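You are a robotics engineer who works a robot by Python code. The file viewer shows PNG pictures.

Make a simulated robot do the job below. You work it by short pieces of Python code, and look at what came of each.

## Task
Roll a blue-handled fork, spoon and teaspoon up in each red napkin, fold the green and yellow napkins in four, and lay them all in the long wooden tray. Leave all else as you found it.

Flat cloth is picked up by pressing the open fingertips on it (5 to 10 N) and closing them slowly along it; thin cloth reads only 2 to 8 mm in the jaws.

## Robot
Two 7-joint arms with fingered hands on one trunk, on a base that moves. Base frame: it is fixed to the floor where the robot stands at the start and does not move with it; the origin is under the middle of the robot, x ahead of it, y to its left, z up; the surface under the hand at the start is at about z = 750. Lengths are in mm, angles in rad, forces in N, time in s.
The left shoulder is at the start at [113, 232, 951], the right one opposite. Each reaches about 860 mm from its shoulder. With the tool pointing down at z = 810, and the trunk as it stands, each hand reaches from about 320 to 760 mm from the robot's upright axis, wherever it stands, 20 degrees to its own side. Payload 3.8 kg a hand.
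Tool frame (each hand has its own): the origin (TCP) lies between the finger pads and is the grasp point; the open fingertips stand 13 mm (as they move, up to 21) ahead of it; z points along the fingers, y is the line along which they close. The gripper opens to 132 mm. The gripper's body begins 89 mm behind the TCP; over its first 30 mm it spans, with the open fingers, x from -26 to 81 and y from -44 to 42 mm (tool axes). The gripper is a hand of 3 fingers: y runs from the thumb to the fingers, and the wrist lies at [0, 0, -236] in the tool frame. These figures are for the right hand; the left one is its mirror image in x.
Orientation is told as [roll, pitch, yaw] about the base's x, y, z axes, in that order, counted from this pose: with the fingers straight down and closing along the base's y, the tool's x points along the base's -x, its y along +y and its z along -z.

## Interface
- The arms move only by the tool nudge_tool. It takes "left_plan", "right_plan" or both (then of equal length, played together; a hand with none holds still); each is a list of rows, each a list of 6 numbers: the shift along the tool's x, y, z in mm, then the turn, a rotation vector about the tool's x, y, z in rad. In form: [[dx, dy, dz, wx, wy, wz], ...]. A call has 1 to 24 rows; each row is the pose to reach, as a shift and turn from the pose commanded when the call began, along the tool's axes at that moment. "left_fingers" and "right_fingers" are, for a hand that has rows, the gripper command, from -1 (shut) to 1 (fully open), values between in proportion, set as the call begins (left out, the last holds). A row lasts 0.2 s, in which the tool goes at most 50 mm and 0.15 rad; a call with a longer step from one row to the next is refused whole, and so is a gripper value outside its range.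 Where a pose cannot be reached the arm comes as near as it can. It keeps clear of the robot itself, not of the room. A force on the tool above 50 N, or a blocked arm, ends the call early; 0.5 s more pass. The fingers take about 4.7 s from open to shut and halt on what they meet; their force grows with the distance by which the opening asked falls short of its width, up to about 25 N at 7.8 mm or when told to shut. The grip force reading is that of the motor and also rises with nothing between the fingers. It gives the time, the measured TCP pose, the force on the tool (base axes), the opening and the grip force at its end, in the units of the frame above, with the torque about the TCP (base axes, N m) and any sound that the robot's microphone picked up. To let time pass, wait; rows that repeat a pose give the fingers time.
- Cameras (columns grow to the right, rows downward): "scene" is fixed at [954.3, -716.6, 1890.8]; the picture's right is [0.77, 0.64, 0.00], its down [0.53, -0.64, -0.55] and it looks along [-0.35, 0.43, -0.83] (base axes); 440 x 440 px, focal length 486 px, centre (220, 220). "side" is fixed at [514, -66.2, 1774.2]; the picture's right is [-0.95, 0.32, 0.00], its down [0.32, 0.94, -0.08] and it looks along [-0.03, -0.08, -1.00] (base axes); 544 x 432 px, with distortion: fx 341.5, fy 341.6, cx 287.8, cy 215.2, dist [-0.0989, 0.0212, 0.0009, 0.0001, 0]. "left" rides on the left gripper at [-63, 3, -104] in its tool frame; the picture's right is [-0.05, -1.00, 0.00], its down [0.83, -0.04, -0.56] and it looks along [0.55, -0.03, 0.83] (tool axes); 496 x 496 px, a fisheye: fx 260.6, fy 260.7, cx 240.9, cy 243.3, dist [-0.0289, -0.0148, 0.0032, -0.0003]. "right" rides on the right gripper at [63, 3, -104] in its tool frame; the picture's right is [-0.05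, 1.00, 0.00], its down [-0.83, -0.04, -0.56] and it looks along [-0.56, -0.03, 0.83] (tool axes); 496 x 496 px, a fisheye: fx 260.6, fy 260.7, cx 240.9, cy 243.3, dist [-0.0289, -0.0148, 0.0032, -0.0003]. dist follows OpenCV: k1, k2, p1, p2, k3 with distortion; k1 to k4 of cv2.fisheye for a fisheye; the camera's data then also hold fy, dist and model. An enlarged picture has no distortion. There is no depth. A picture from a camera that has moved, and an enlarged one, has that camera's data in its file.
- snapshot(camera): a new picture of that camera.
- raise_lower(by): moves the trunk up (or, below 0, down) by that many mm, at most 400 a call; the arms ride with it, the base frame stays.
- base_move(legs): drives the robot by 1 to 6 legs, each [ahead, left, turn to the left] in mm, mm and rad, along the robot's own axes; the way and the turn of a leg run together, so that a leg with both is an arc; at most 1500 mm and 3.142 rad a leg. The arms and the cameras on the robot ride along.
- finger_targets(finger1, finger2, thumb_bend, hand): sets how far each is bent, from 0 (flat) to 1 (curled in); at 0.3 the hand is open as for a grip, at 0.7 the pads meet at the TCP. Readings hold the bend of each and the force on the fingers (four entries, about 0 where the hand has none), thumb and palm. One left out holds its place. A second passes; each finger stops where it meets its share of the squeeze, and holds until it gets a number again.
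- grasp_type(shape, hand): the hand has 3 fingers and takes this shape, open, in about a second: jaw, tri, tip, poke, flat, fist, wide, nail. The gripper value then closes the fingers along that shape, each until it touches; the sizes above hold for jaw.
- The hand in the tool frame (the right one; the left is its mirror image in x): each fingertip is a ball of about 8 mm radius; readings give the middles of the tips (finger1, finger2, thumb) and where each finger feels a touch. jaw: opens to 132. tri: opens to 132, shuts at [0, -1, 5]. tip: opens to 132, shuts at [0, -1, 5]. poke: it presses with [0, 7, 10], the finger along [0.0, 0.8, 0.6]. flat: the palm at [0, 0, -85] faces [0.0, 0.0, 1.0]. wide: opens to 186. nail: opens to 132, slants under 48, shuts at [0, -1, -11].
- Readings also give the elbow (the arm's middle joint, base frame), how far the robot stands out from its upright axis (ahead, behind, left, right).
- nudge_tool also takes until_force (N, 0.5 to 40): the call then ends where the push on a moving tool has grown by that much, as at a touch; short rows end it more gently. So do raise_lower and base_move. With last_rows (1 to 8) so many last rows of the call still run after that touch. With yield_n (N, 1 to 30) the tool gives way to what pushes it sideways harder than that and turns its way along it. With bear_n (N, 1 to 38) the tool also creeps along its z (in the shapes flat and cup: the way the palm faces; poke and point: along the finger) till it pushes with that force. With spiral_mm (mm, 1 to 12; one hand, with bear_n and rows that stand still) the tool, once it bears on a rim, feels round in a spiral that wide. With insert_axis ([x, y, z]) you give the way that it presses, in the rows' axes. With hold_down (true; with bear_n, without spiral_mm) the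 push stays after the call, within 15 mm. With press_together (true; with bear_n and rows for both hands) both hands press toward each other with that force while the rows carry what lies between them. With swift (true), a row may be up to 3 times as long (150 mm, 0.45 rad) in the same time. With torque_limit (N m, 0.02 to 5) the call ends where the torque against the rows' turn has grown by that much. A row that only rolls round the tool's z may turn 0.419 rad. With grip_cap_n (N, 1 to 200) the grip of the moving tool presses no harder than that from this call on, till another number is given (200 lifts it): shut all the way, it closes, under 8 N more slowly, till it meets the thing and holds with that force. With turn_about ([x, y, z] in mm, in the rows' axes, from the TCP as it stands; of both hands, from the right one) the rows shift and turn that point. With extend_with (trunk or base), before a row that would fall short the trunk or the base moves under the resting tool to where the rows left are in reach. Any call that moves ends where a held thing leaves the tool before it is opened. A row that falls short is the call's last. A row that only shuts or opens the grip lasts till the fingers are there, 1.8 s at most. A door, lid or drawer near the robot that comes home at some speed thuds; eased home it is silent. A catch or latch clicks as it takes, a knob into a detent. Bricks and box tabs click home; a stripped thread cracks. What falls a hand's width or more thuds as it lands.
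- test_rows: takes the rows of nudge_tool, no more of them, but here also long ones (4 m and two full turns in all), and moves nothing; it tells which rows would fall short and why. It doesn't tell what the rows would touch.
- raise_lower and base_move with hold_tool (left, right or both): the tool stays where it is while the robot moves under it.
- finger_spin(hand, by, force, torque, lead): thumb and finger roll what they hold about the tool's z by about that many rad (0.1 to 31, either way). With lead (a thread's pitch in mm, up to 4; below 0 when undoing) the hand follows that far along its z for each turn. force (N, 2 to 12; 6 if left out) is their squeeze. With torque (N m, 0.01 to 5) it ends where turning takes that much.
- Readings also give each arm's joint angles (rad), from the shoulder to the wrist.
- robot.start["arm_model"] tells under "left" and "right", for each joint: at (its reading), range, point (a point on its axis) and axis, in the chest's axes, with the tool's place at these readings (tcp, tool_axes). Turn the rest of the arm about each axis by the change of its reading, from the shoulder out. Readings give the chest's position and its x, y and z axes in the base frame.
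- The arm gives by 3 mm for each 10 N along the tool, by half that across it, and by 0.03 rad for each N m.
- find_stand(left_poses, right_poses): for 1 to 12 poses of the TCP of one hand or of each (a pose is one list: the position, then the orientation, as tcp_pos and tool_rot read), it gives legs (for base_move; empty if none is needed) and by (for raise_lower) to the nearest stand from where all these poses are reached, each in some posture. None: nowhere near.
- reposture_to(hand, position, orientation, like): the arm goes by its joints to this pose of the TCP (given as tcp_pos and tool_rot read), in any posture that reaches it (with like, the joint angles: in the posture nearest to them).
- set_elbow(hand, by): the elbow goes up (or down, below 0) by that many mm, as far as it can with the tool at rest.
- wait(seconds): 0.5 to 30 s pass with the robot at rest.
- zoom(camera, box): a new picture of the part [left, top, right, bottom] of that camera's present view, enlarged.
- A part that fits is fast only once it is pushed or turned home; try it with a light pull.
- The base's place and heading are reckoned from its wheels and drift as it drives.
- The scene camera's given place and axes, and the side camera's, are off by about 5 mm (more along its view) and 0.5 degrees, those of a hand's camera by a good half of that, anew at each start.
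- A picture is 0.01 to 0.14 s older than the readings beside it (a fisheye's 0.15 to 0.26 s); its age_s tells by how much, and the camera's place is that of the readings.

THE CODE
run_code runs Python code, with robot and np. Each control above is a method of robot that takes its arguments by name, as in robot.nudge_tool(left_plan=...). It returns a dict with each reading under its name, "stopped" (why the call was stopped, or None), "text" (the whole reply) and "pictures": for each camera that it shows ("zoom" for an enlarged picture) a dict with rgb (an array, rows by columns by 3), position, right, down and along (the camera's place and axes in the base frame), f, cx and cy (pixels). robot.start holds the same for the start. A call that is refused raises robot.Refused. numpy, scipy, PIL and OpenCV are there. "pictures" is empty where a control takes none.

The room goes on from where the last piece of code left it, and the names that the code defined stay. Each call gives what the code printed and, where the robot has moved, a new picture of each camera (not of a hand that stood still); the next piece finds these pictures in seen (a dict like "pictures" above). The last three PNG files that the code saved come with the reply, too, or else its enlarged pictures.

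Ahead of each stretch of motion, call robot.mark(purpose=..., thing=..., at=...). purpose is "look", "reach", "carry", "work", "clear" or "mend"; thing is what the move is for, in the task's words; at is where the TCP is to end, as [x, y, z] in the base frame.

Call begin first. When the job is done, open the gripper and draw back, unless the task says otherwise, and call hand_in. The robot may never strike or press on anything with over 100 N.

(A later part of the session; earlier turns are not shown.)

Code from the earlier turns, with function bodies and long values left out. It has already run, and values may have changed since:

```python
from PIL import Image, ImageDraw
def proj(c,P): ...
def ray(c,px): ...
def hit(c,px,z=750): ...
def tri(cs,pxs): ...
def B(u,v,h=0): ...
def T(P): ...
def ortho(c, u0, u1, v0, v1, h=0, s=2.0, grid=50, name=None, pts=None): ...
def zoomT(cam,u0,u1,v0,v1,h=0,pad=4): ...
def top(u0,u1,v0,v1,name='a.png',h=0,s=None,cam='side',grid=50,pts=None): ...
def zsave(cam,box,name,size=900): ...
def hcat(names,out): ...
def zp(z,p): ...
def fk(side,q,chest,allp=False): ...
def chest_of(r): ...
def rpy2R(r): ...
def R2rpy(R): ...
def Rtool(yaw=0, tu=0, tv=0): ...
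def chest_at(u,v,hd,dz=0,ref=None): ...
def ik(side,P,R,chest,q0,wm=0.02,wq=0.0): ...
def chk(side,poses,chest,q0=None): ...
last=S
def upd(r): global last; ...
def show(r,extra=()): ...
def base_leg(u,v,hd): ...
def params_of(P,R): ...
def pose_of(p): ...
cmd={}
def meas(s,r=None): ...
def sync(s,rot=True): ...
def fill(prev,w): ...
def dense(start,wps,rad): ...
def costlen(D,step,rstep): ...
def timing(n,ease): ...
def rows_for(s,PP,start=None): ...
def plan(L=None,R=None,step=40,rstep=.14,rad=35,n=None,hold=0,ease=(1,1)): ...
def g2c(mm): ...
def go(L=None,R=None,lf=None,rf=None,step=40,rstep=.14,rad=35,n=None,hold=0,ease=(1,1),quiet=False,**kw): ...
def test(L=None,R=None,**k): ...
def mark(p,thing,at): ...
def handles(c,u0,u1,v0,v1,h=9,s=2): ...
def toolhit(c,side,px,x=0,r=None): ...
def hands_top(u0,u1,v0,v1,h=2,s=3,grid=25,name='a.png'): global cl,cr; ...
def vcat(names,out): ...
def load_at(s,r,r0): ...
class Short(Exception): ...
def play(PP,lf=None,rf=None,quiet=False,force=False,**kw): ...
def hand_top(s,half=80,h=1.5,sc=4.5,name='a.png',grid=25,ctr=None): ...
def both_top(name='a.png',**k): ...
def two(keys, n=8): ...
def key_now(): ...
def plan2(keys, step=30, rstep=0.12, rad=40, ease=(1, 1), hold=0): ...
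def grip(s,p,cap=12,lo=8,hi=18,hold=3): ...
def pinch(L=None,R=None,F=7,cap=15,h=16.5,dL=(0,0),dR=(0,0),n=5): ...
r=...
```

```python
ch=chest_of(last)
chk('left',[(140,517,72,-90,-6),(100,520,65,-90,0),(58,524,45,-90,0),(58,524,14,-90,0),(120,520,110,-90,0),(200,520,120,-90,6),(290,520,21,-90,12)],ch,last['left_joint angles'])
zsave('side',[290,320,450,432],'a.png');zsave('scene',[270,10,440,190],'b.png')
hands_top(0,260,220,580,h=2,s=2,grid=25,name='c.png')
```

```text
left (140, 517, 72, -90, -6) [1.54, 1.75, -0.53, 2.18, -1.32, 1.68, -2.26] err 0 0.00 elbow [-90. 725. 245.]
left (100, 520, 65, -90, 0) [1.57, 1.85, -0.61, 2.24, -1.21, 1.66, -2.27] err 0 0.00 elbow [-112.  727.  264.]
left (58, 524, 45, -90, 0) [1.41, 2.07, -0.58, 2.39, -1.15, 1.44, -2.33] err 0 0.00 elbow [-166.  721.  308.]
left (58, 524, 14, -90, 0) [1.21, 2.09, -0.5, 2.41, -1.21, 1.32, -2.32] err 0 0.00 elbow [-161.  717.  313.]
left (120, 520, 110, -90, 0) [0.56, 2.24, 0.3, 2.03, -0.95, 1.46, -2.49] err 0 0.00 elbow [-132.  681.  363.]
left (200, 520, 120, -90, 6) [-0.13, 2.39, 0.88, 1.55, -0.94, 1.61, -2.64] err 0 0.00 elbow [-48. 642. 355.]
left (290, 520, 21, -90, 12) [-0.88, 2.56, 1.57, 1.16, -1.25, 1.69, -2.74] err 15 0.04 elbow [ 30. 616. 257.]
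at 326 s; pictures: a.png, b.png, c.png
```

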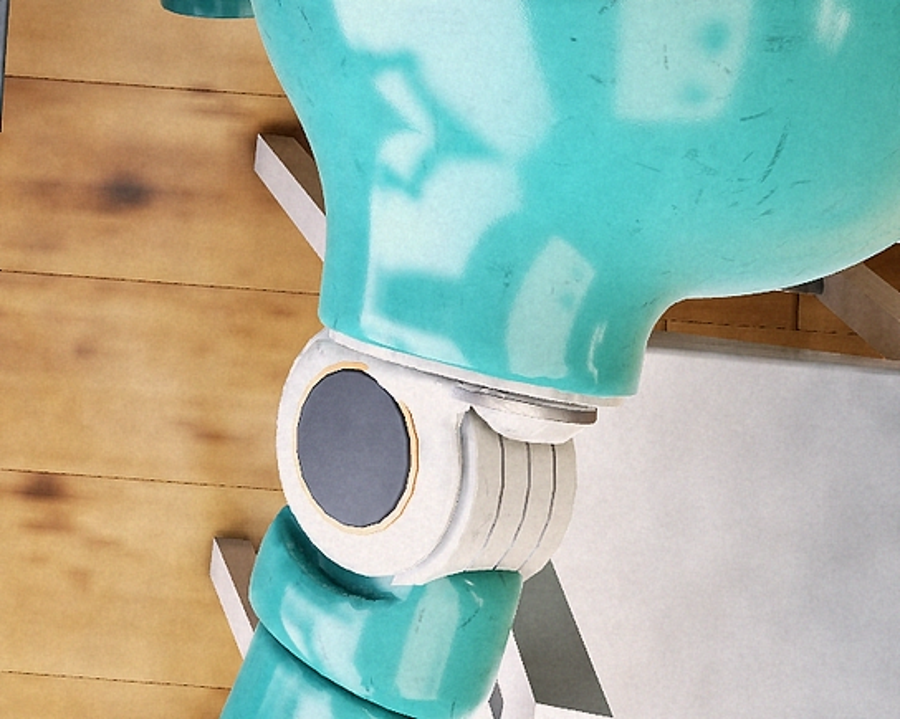

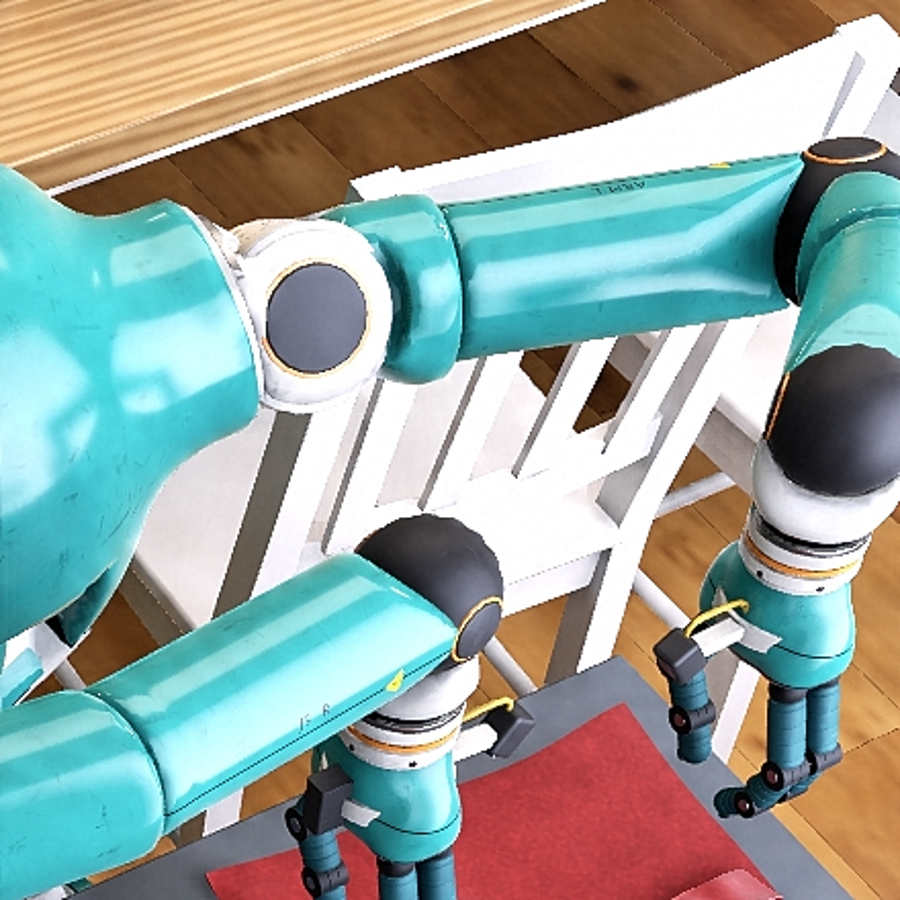

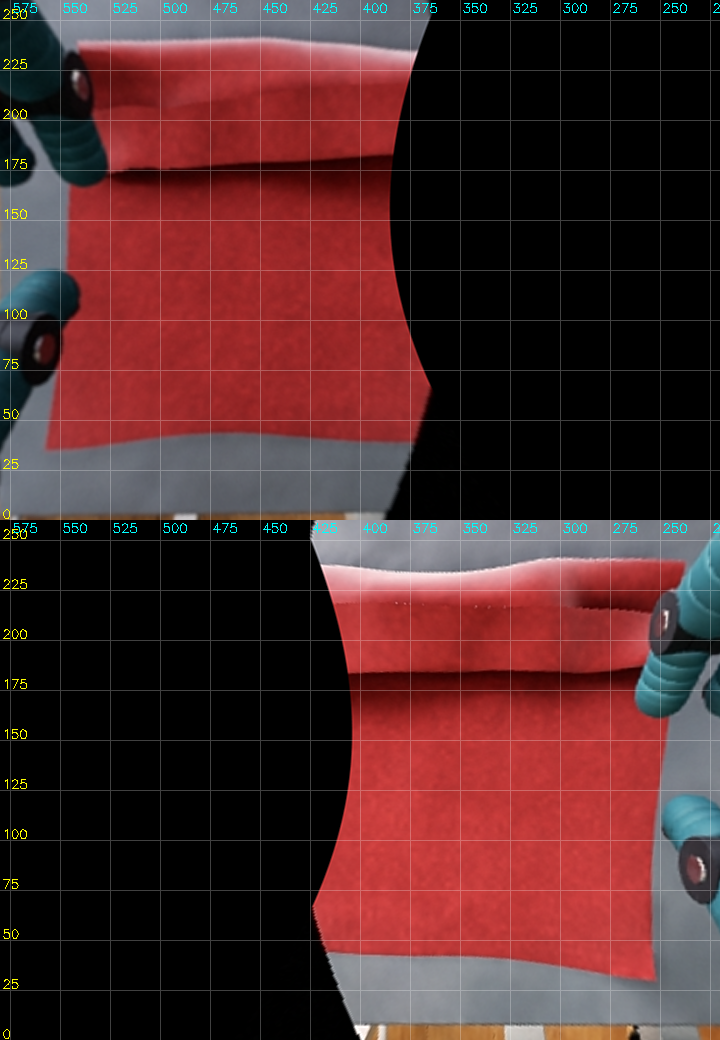

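```python
mark('reach','near corners of the left red napkin',(60,403,15))
r=upd(robot.set_elbow(hand='left',by=110));print(T(r['left_elbow']),r['stopped'])
r=go(L=[(63,528,66,-90,0),(63,528,45)],R=[(59,281,66,-90,0),(59,281,45)],step=24,rad=20,quiet=True)
print(T(r['left_elbow']),r['left_joint angles'],meas('left'),meas('right'))
both_top(half=70)
```

```text
[-107.6  717.5  297. ] None
[-157.6  733.6  269.9] [2.543, 2.011, -1.696, 2.402, -1.279, 1.569, -2.297] [ 62.2 528.6  43.1 -90.1  -0.3   0.1] [ 58.2 280.5  42.5 -90.1  -0.1   0. ]
at 331 s; pictures: scene, right, left, side, a.png
```

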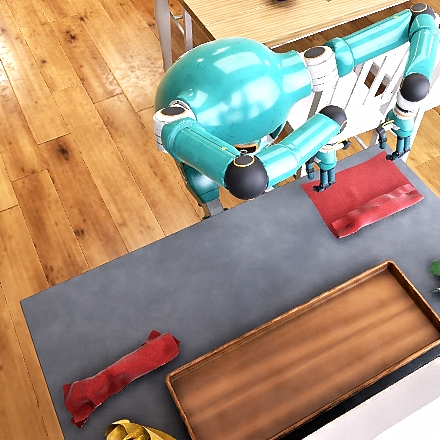

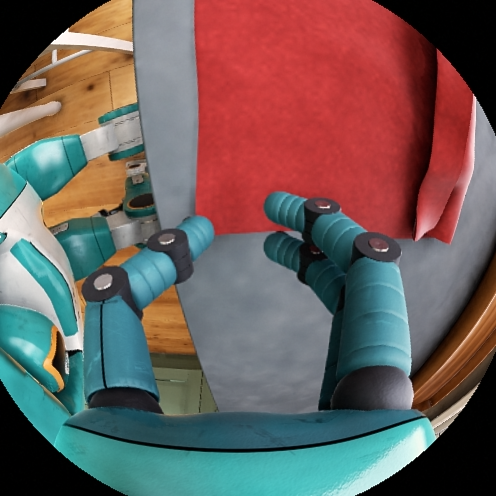

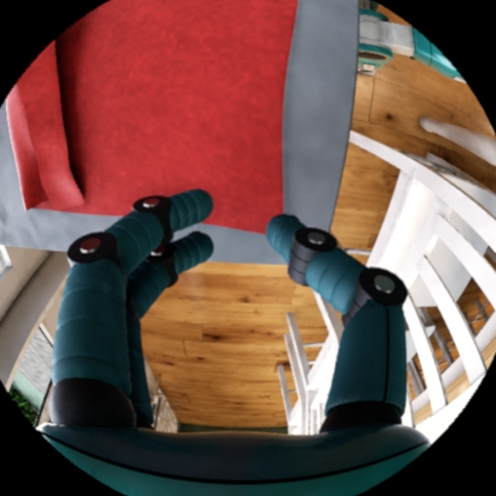

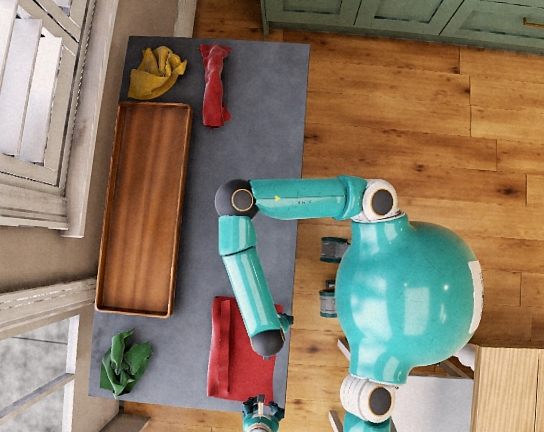

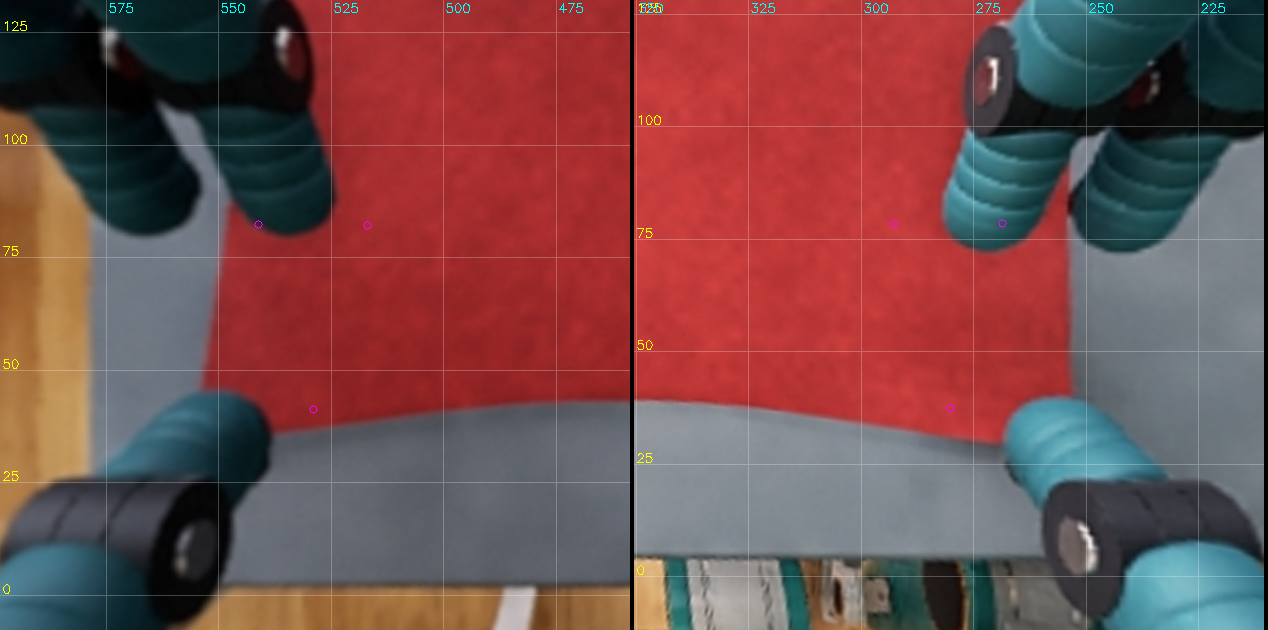

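```python
mark('work','near corners of the left red napkin',(66,403,14))
pinch(L=(66.5,524,-90,0),R=(61,281,-90,0),h=18.5,dL=(3,0),dR=(3,0))
mark('work','left red napkin: bring it round the cutlery',(185,400,112))
r=go(L=[(83,522,58)],R=[(78,280,58)],step=15,ease=(1,0),quiet=True)
print(r['left_grasp_force'],r['right_grasp_force'],T(r['left_elbow']))
assert min(r['left_grasp_force'],r['right_grasp_force'])>10
r=go(L=[(124,518,97,-90,0),(186,515,110,-90,5)],R=[(122,277,100,-90,0),(187,274,115,-90,5)],step=16,rad=30,ease=(0,1),quiet=True)
print(r['left_grasp_force'],r['right_grasp_force'])
top(100,340,200,570,'b.png',cam='scene',grid=25,h=15,s=2.4);top(100,340,200,570,'c.png',cam='side',grid=25,h=15,s=2.4);
```

```text
left dF [0.2 0.6 5.1] dM [0.004, -0.009, -0.01] load centre du,dv 1 -1
right dF [-0.4 -1.4  8. ] dM [0.039, 0.114, 0.03] load centre du,dv -14 7
left [ 69.5 523.8  13.7 -90.1  -0.   -0. ] [[-12.7, 5.7, 5.5], [11.5, 4.0, 5.1], [0.0, -10.1, 4.1]] 15.1
right [ 62.5 281.6  14.9 -90.   -0.1  -0.3] [[12.0, 5.9, 5.8], [-12.4, 6.1, 4.5], [0.1, -7.8, 3.7]] 15.2
14.8 14.5 [-132.3  727.9  279. ]
14.7 14.8
at 340 s; pictures: scene, right, left, side, b.png, c.png
```

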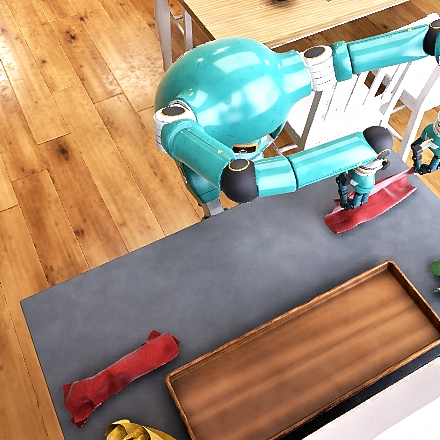

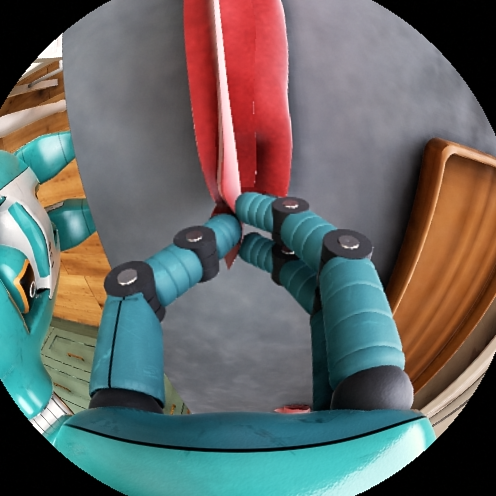

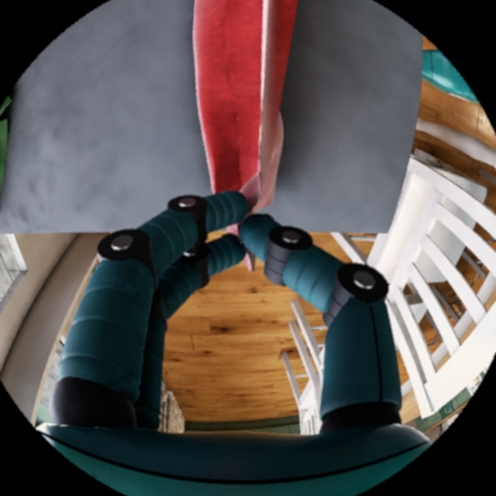

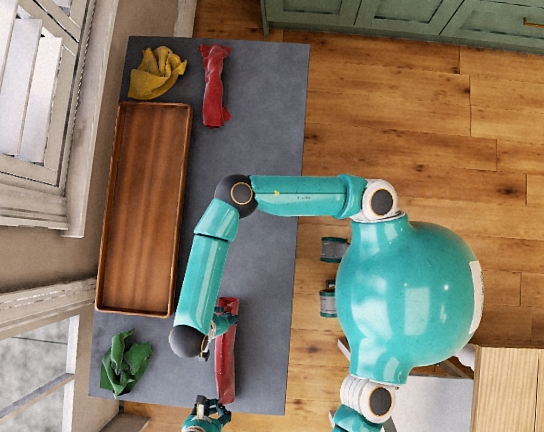

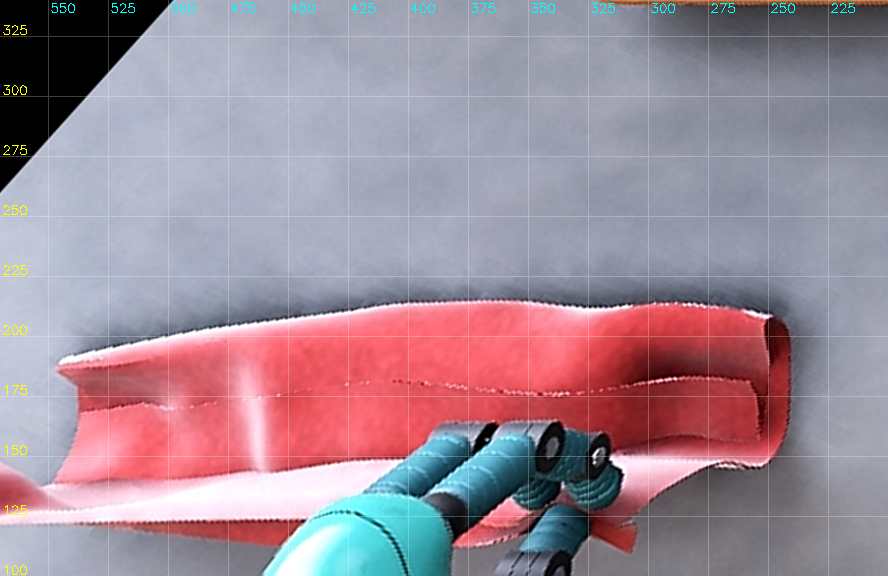

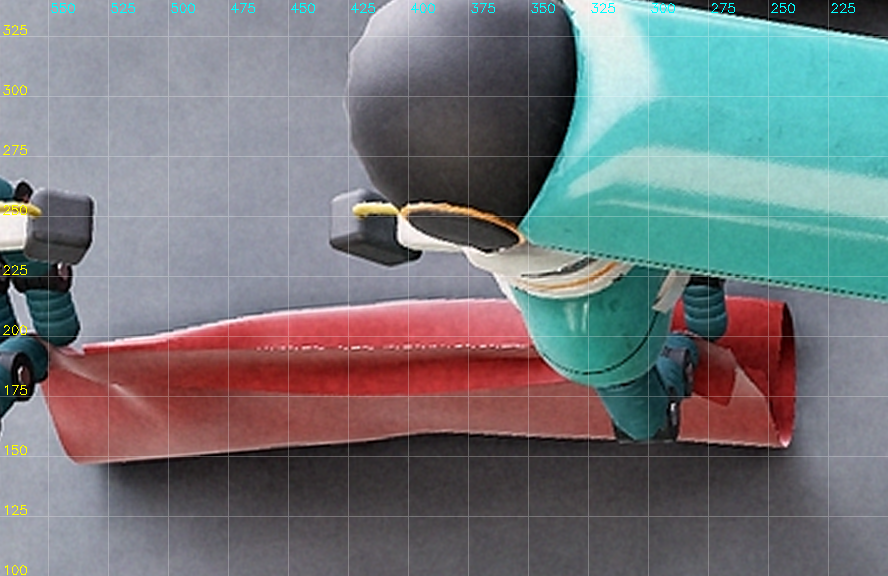

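```python
mark('work','left red napkin: bring it round the cutlery',(264,394,21))
r=go(L=[(218,515,100,-90,8),(255,515,60,-90,12),(264,515,21,-90,14)],R=[(220,274,103,-90,8),(256,274,60,-90,12),(264,274,21,-90,14)],step=14,rad=35,quiet=True)
print(r['left_grasp_force'],r['right_grasp_force'])
top(100,340,200,570,'b.png',cam='scene',grid=25,h=15,s=2.4);hands_top(110,320,220,570,h=15,s=2.3)
```

```text
15.0 14.6
at 343 s; pictures: scene, right, left, side, b.png, a.png
```

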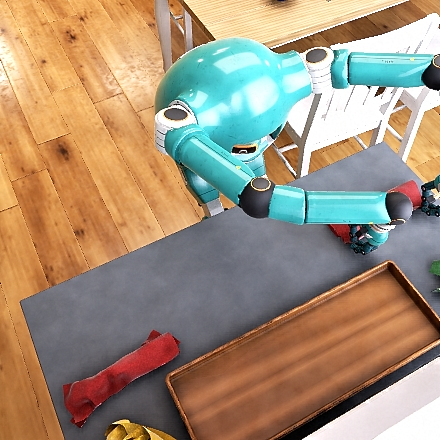

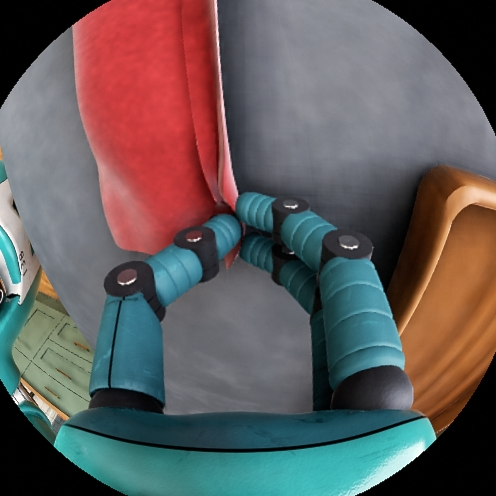

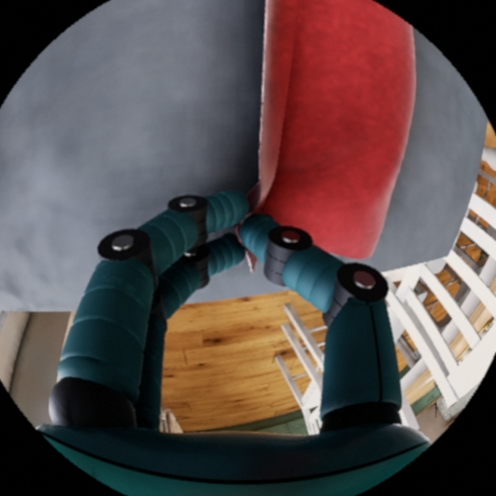

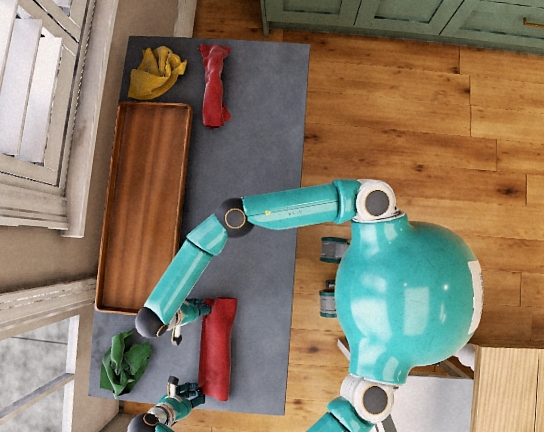

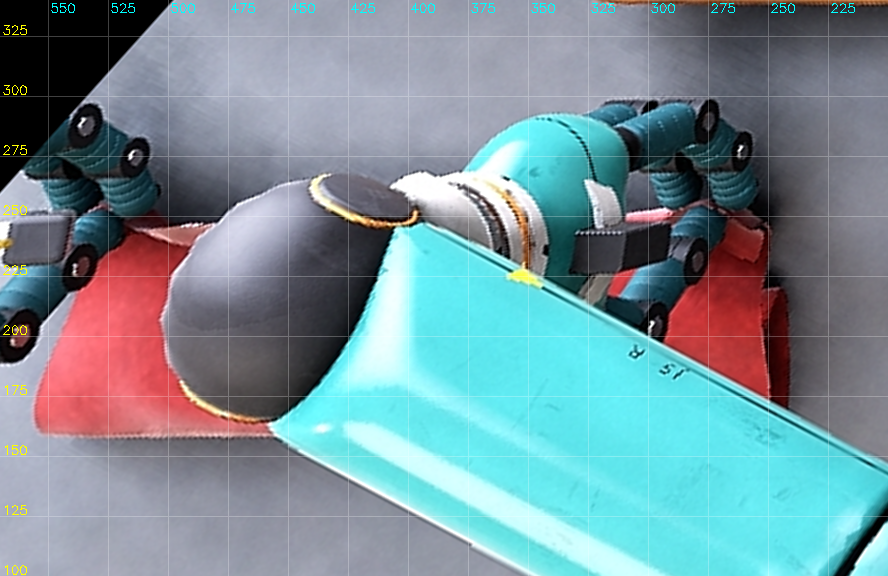

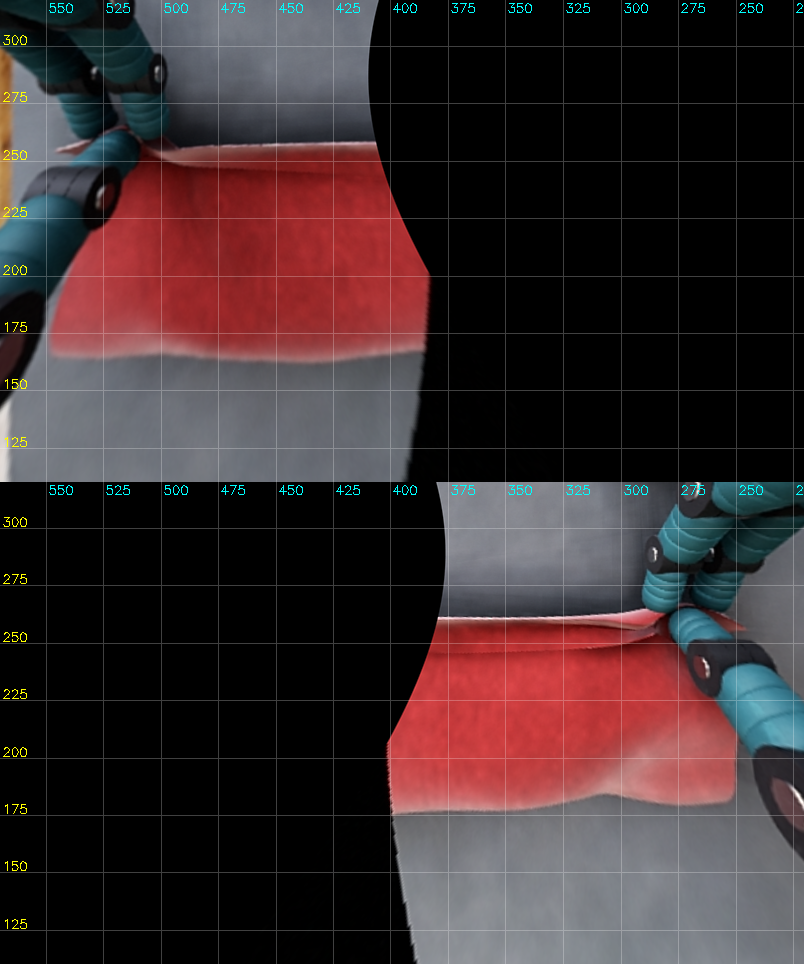

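```python
mark('clear','left red napkin',(275,394,70))
go(L=[cmd['left']+[8,0,1,0,0,0]],R=[cmd['right']+[8,0,1,0,0,0]],lf=20,rf=20,n=3,hold=1,quiet=True)
go(L=[(286,515,52,-90,12)],R=[(286,274,52,-90,12)],step=14,ease=(1,0),quiet=True)
mark('reach','left red napkin roll',(203,378,15))
r=go(L=[(290,545,100,-90,5),(290,600,130,-90,0)],R=[(265,300,88,-90,6),(203,378,85,-90,0),(203,378,62)],rf=64,step=25,rad=30,ease=(0,1),n=10,quiet=True)
top(100,340,200,570,'b.png',cam='scene',grid=25,h=15,s=2.4);hand_top('right',half=110,h=12,sc=4,name='a.png',ctr=(210,385));
```

```text
at 348 s; pictures: scene, right, left, side, b.png, a.png
```

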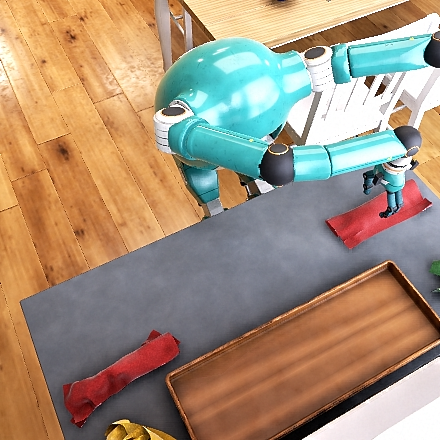

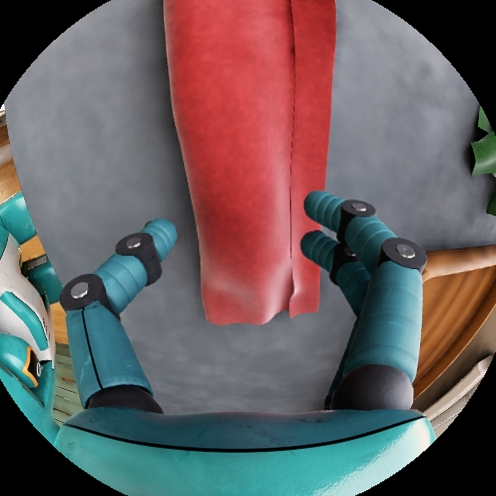

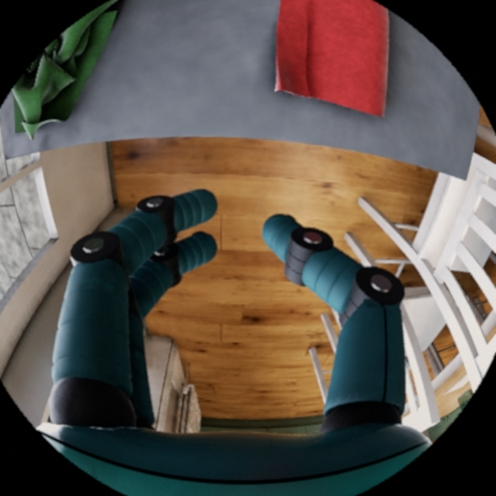

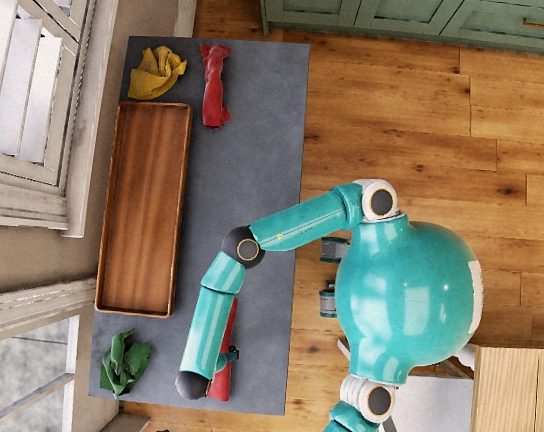

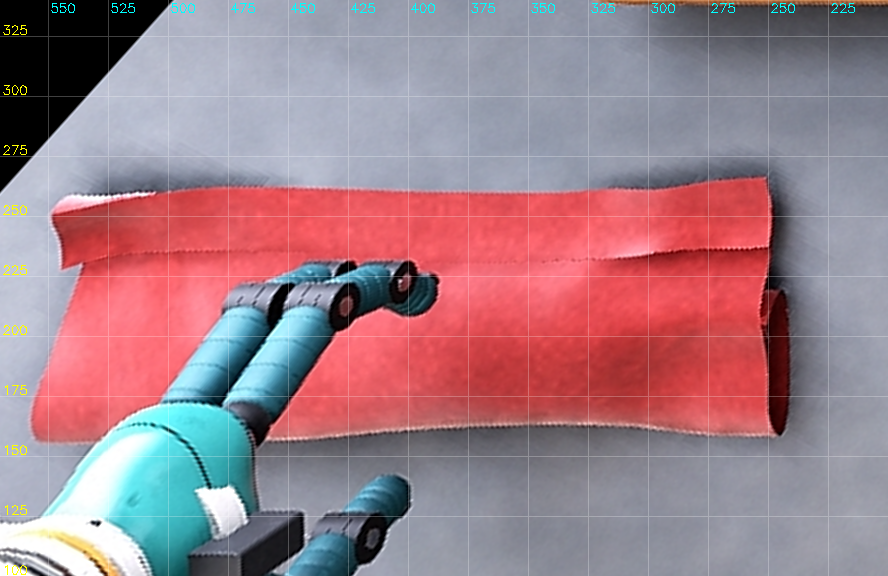

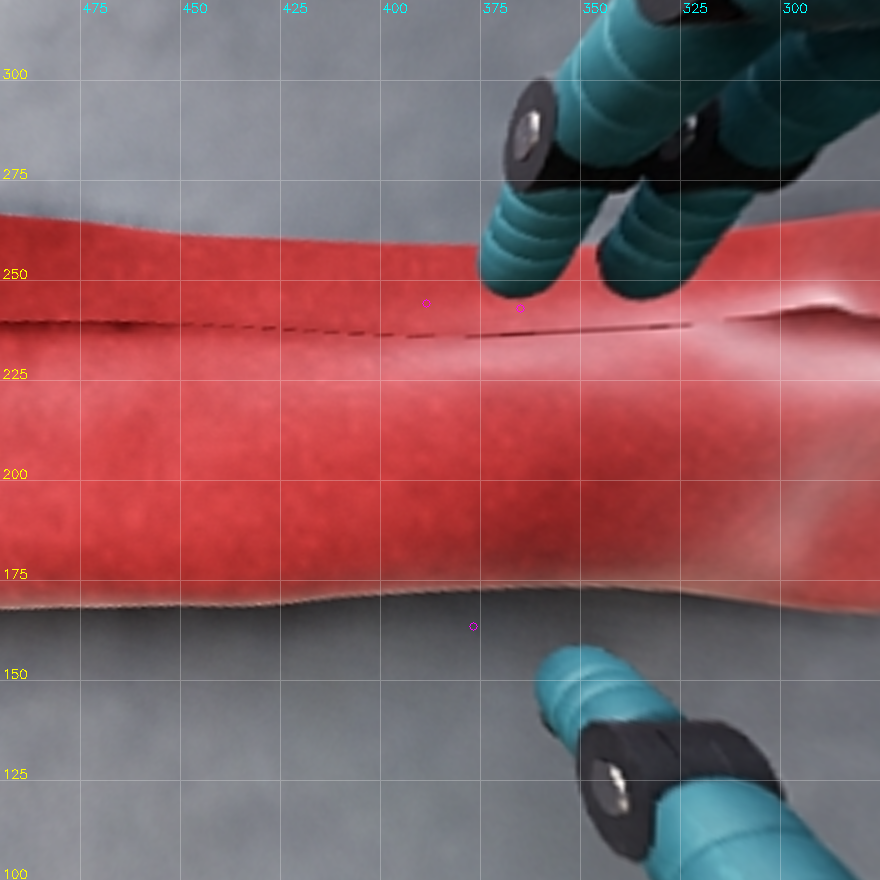

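```python
mark('reach','left red napkin roll',(197,379,15))
r0=last
r=go(R=[(197,379,42,-90,0,0),(197,379,17,-90,0,0)],step=14,rad=12,rf=52,quiet=True)
print(meas('right'),r['right_wrist_force'],r0['right_wrist_force'],r['right_finger forces'])
c1=robot.snapshot(camera='right')['pictures']['right'];Image.fromarray(c1['rgb']).resize((900,900)).save('a.png')
```

```text
[198.5 377.7  15.3 -90.2   0.    0.1] [0.1, -0.4, -0.3] [-0.3, -0.2, -1.2] [0.1, 0.0, 0.0, 0.0, 0.1, 0.1]
at 349 s; pictures: scene, right, side, a.png
```

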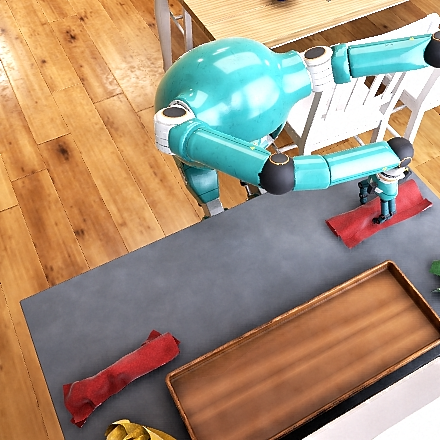

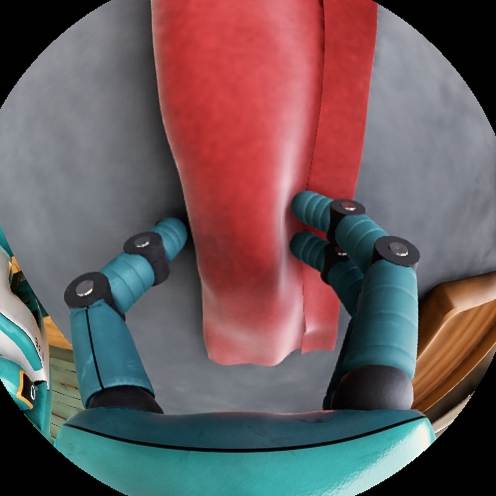

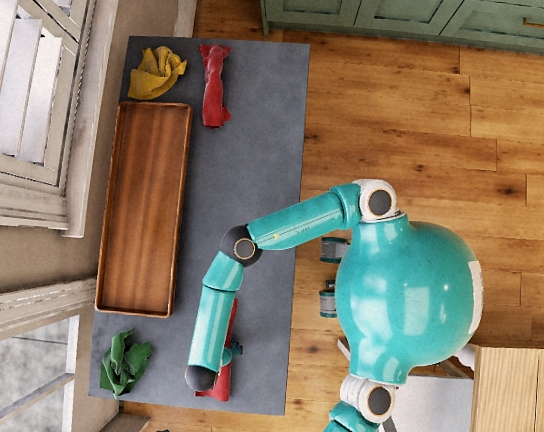

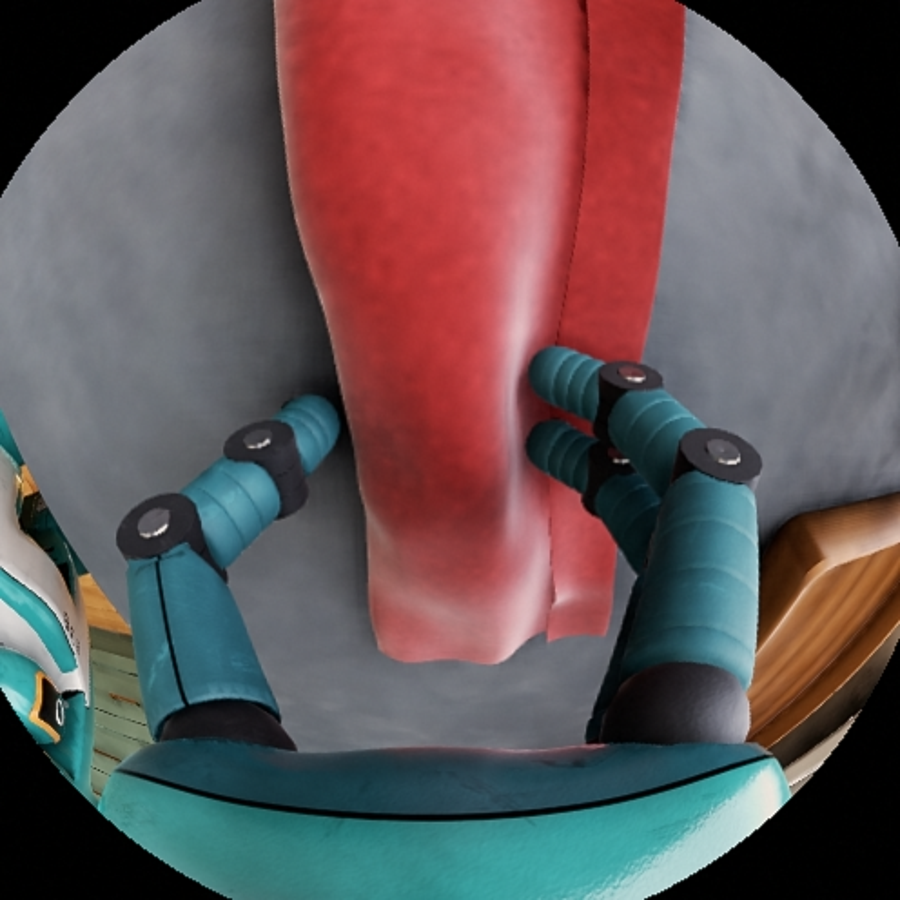

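```python
r=go(R=[(198,379,16.3,-90,0,0)],rf=0,n=2,hold=6,grip_cap_n=12,quiet=True)
print(meas('right'),r['right_opening'],r['right_grasp_force'],r['right_wrist_force'],r['right_finger forces'])
assert 20<r['right_opening']<42
mark('work','left red napkin: roll up',(180,379,110))
r=go(R=[(194,379,45,-90,0,0),(180,379,110,-90,0,0)],step=14,rad=15,quiet=True)
print(meas('right'),r['right_opening'],r['right_grasp_force'],r['right_wrist_force'],r['right_finger forces'])
zsave('scene',[310,150,440,280],'a.png')
c=robot.snapshot(camera='left')['pictures']['left'];Image.fromarray(c['rgb']).resize((900,900)).save('b.png')
```

```text
[199.  378.3  16.4 -90.2  -0.   -0.1] 28.6 12.1 [-1.0, -0.4, 3.6] [0.0, 0.2, 0.1, 0.1, 2.6, 0.0]
[180.9 378.5 107.9 -90.2  -0.   -0. ] 18.0 11.7 [-0.6, 0.5, -1.8] [0.0, 0.1, 0.0, 0.1, 0.1, 0.1]
at 356 s; pictures: scene, right, side, a.png, b.png
```

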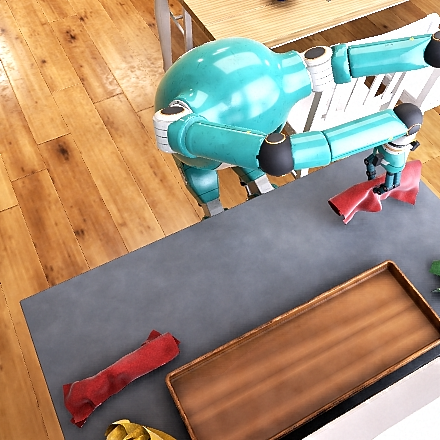

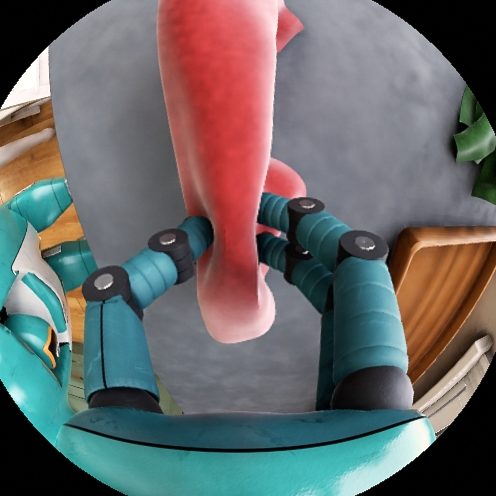

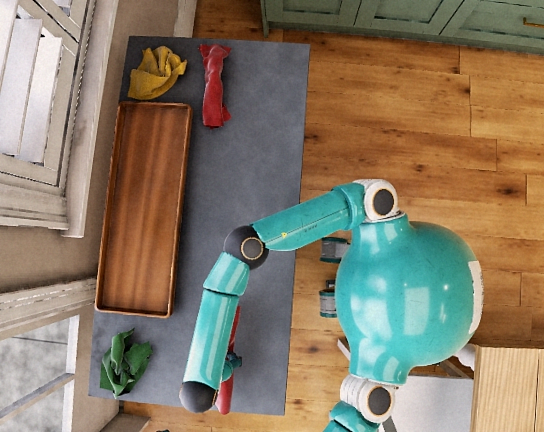

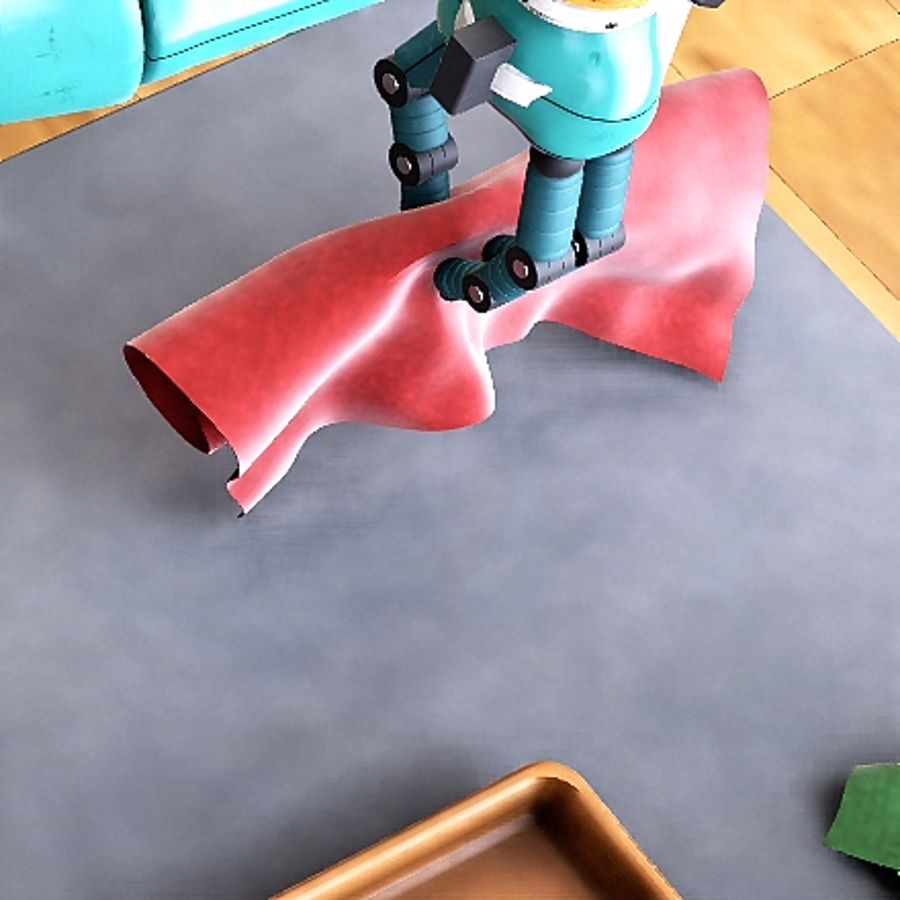

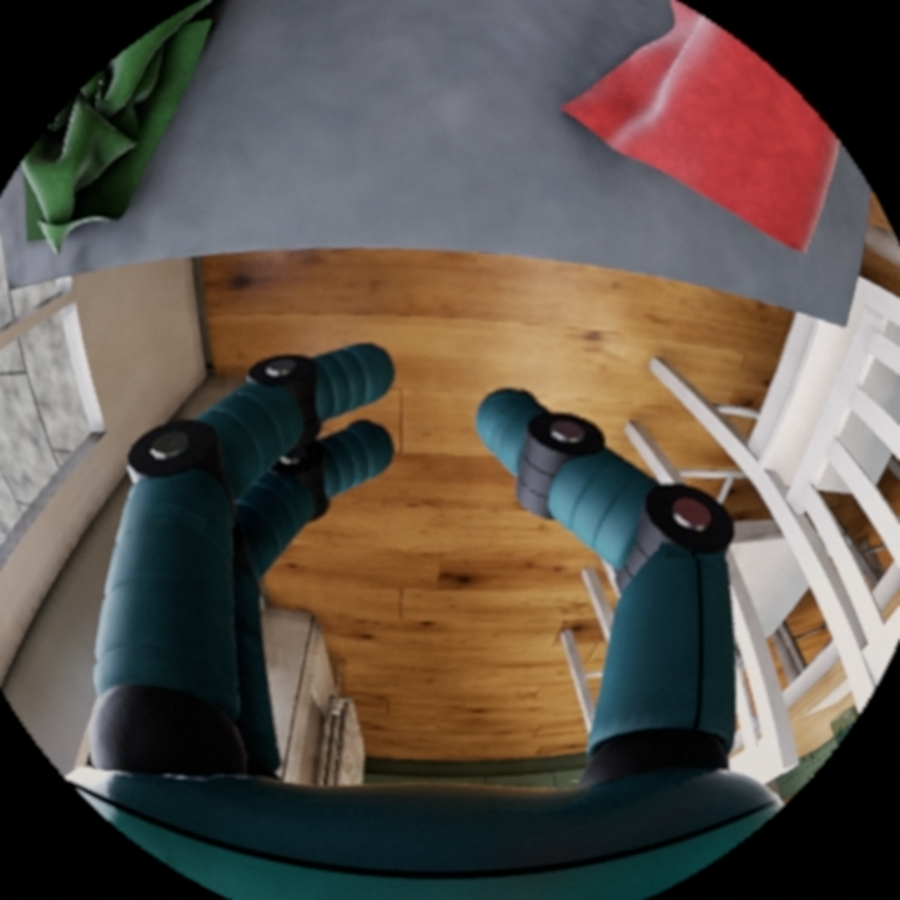

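```python
mark('work','left red napkin: roll up',(275,379,27))
r=go(R=[(150,379,132,-90,0,0),(170,379,105,-90,-4,0),(225,379,55,-90,-12,0),(262,379,36,-90,-16,0),(276,379,30,-90,-16,0)],step=17,rad=18,quiet=True)
print(meas('right'),r['right_opening'],r['right_grasp_force'],r['right_wrist_force'],r['right_finger forces'])
top(120,360,200,570,'b.png',cam='scene',grid=25,h=15,s=2.4);top(120,360,200,570,'c.png',cam='side',grid=25,h=15,s=2.4);
c=robot.snapshot(camera='left')['pictures']['left'];Image.fromarray(c['rgb']).resize((900,900)).save('a.png')
```

```text
[277.3 377.7  31.5 -90.2 -16.1   0.1] 16.8 11.4 [-1.6, 0.4, 5.1] [0.0, 0.3, 0.1, 0.1, 2.0, 0.0]
at 360 s; pictures: scene, right, side, b.png, c.png, a.png
```

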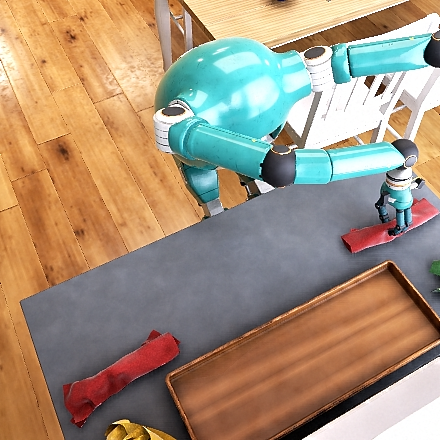

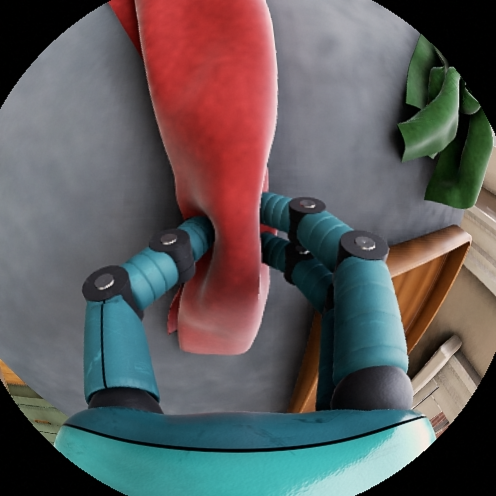

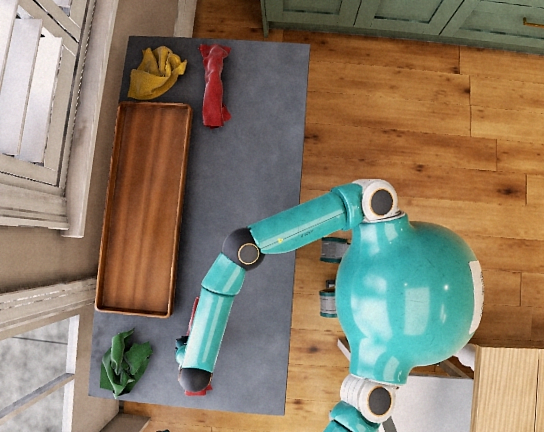

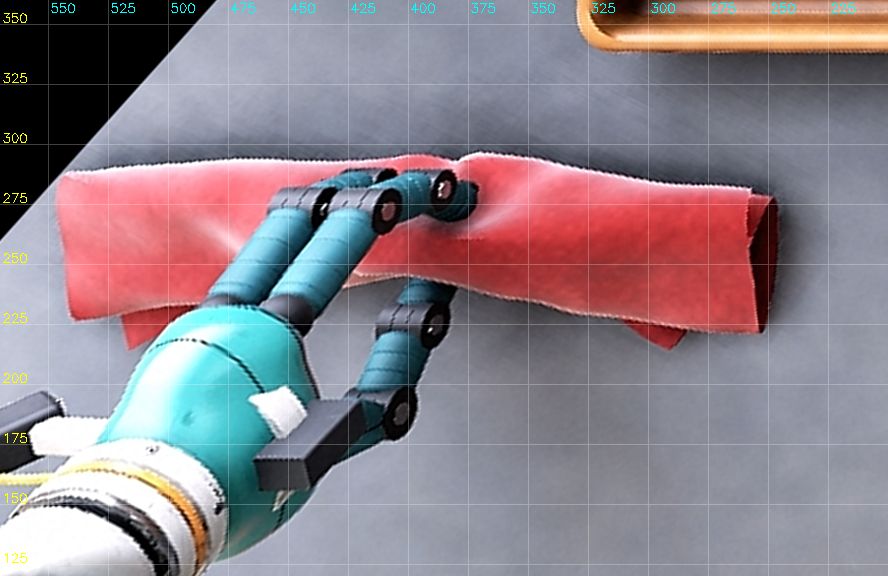

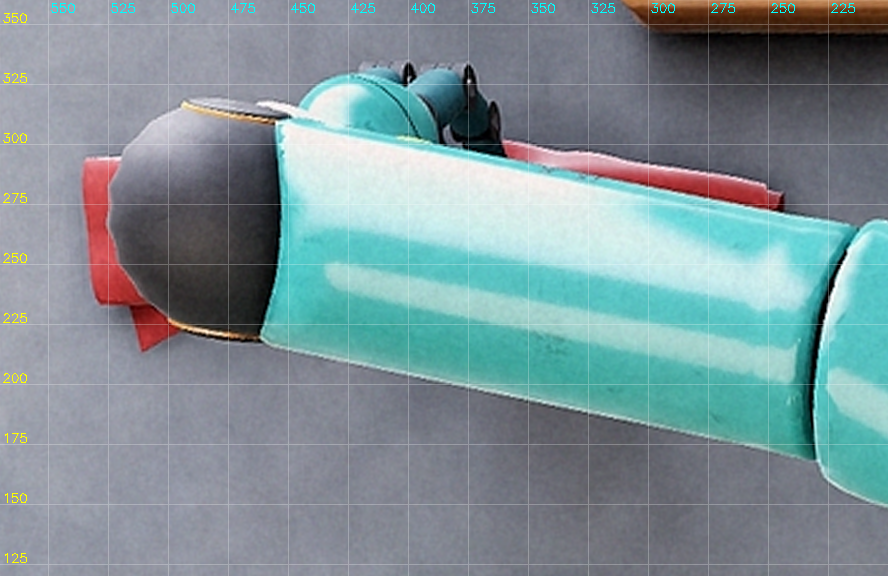

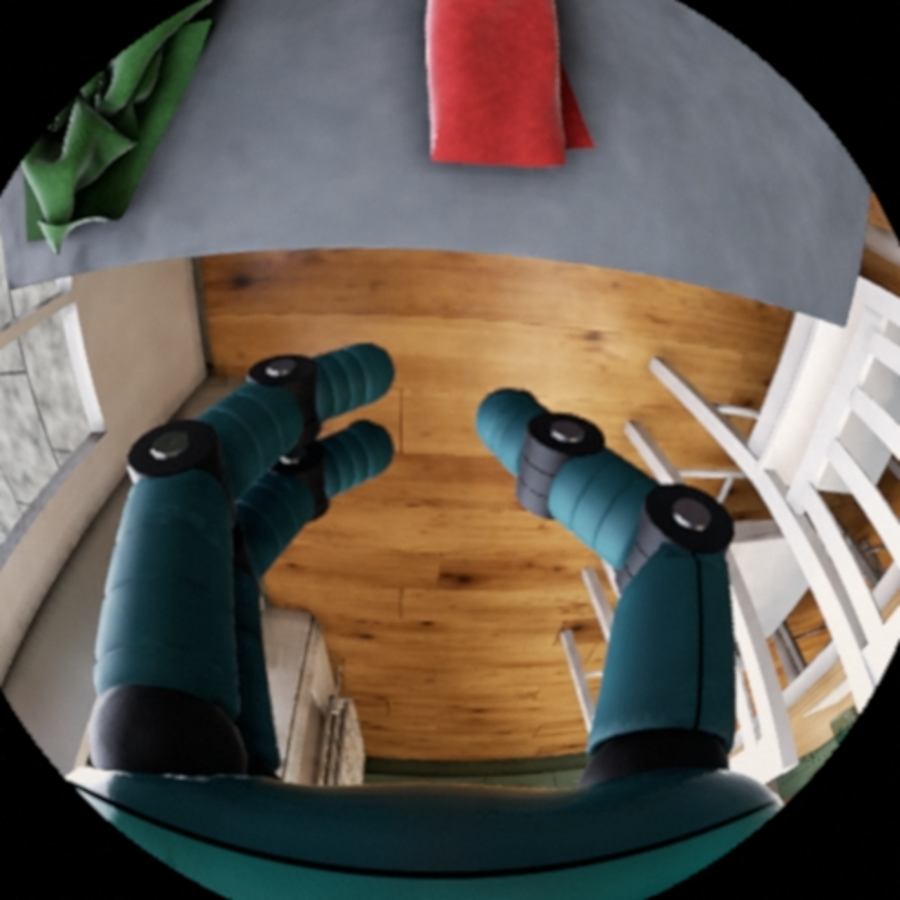

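```python
mark('clear','left red napkin roll',(200,100,150))
r=go(R=[(277,379,34,-90,-16,0)],n=1,rf=46,hold=3,quiet=True)
r=go(R=[(268,379,70,-90,-14,0),(240,300,130,-90,-6,0),(200,100,150,-90,0,0)],step=35,rad=30,quiet=True)
top(120,600,200,620,'b.png',cam='side',grid=25,h=15,s=2.0)
top(380,600,340,600,'a.png',cam='side',grid=25,h=15,s=3.8)
c=robot.zoom(camera='left',box=[0,0,160,160])['pictures']['zoom'];Image.fromarray(c['rgb']).resize((900,900)).save('c.png')
```

```text
at 364 s; pictures: scene, right, side, b.png, a.png, c.png
```

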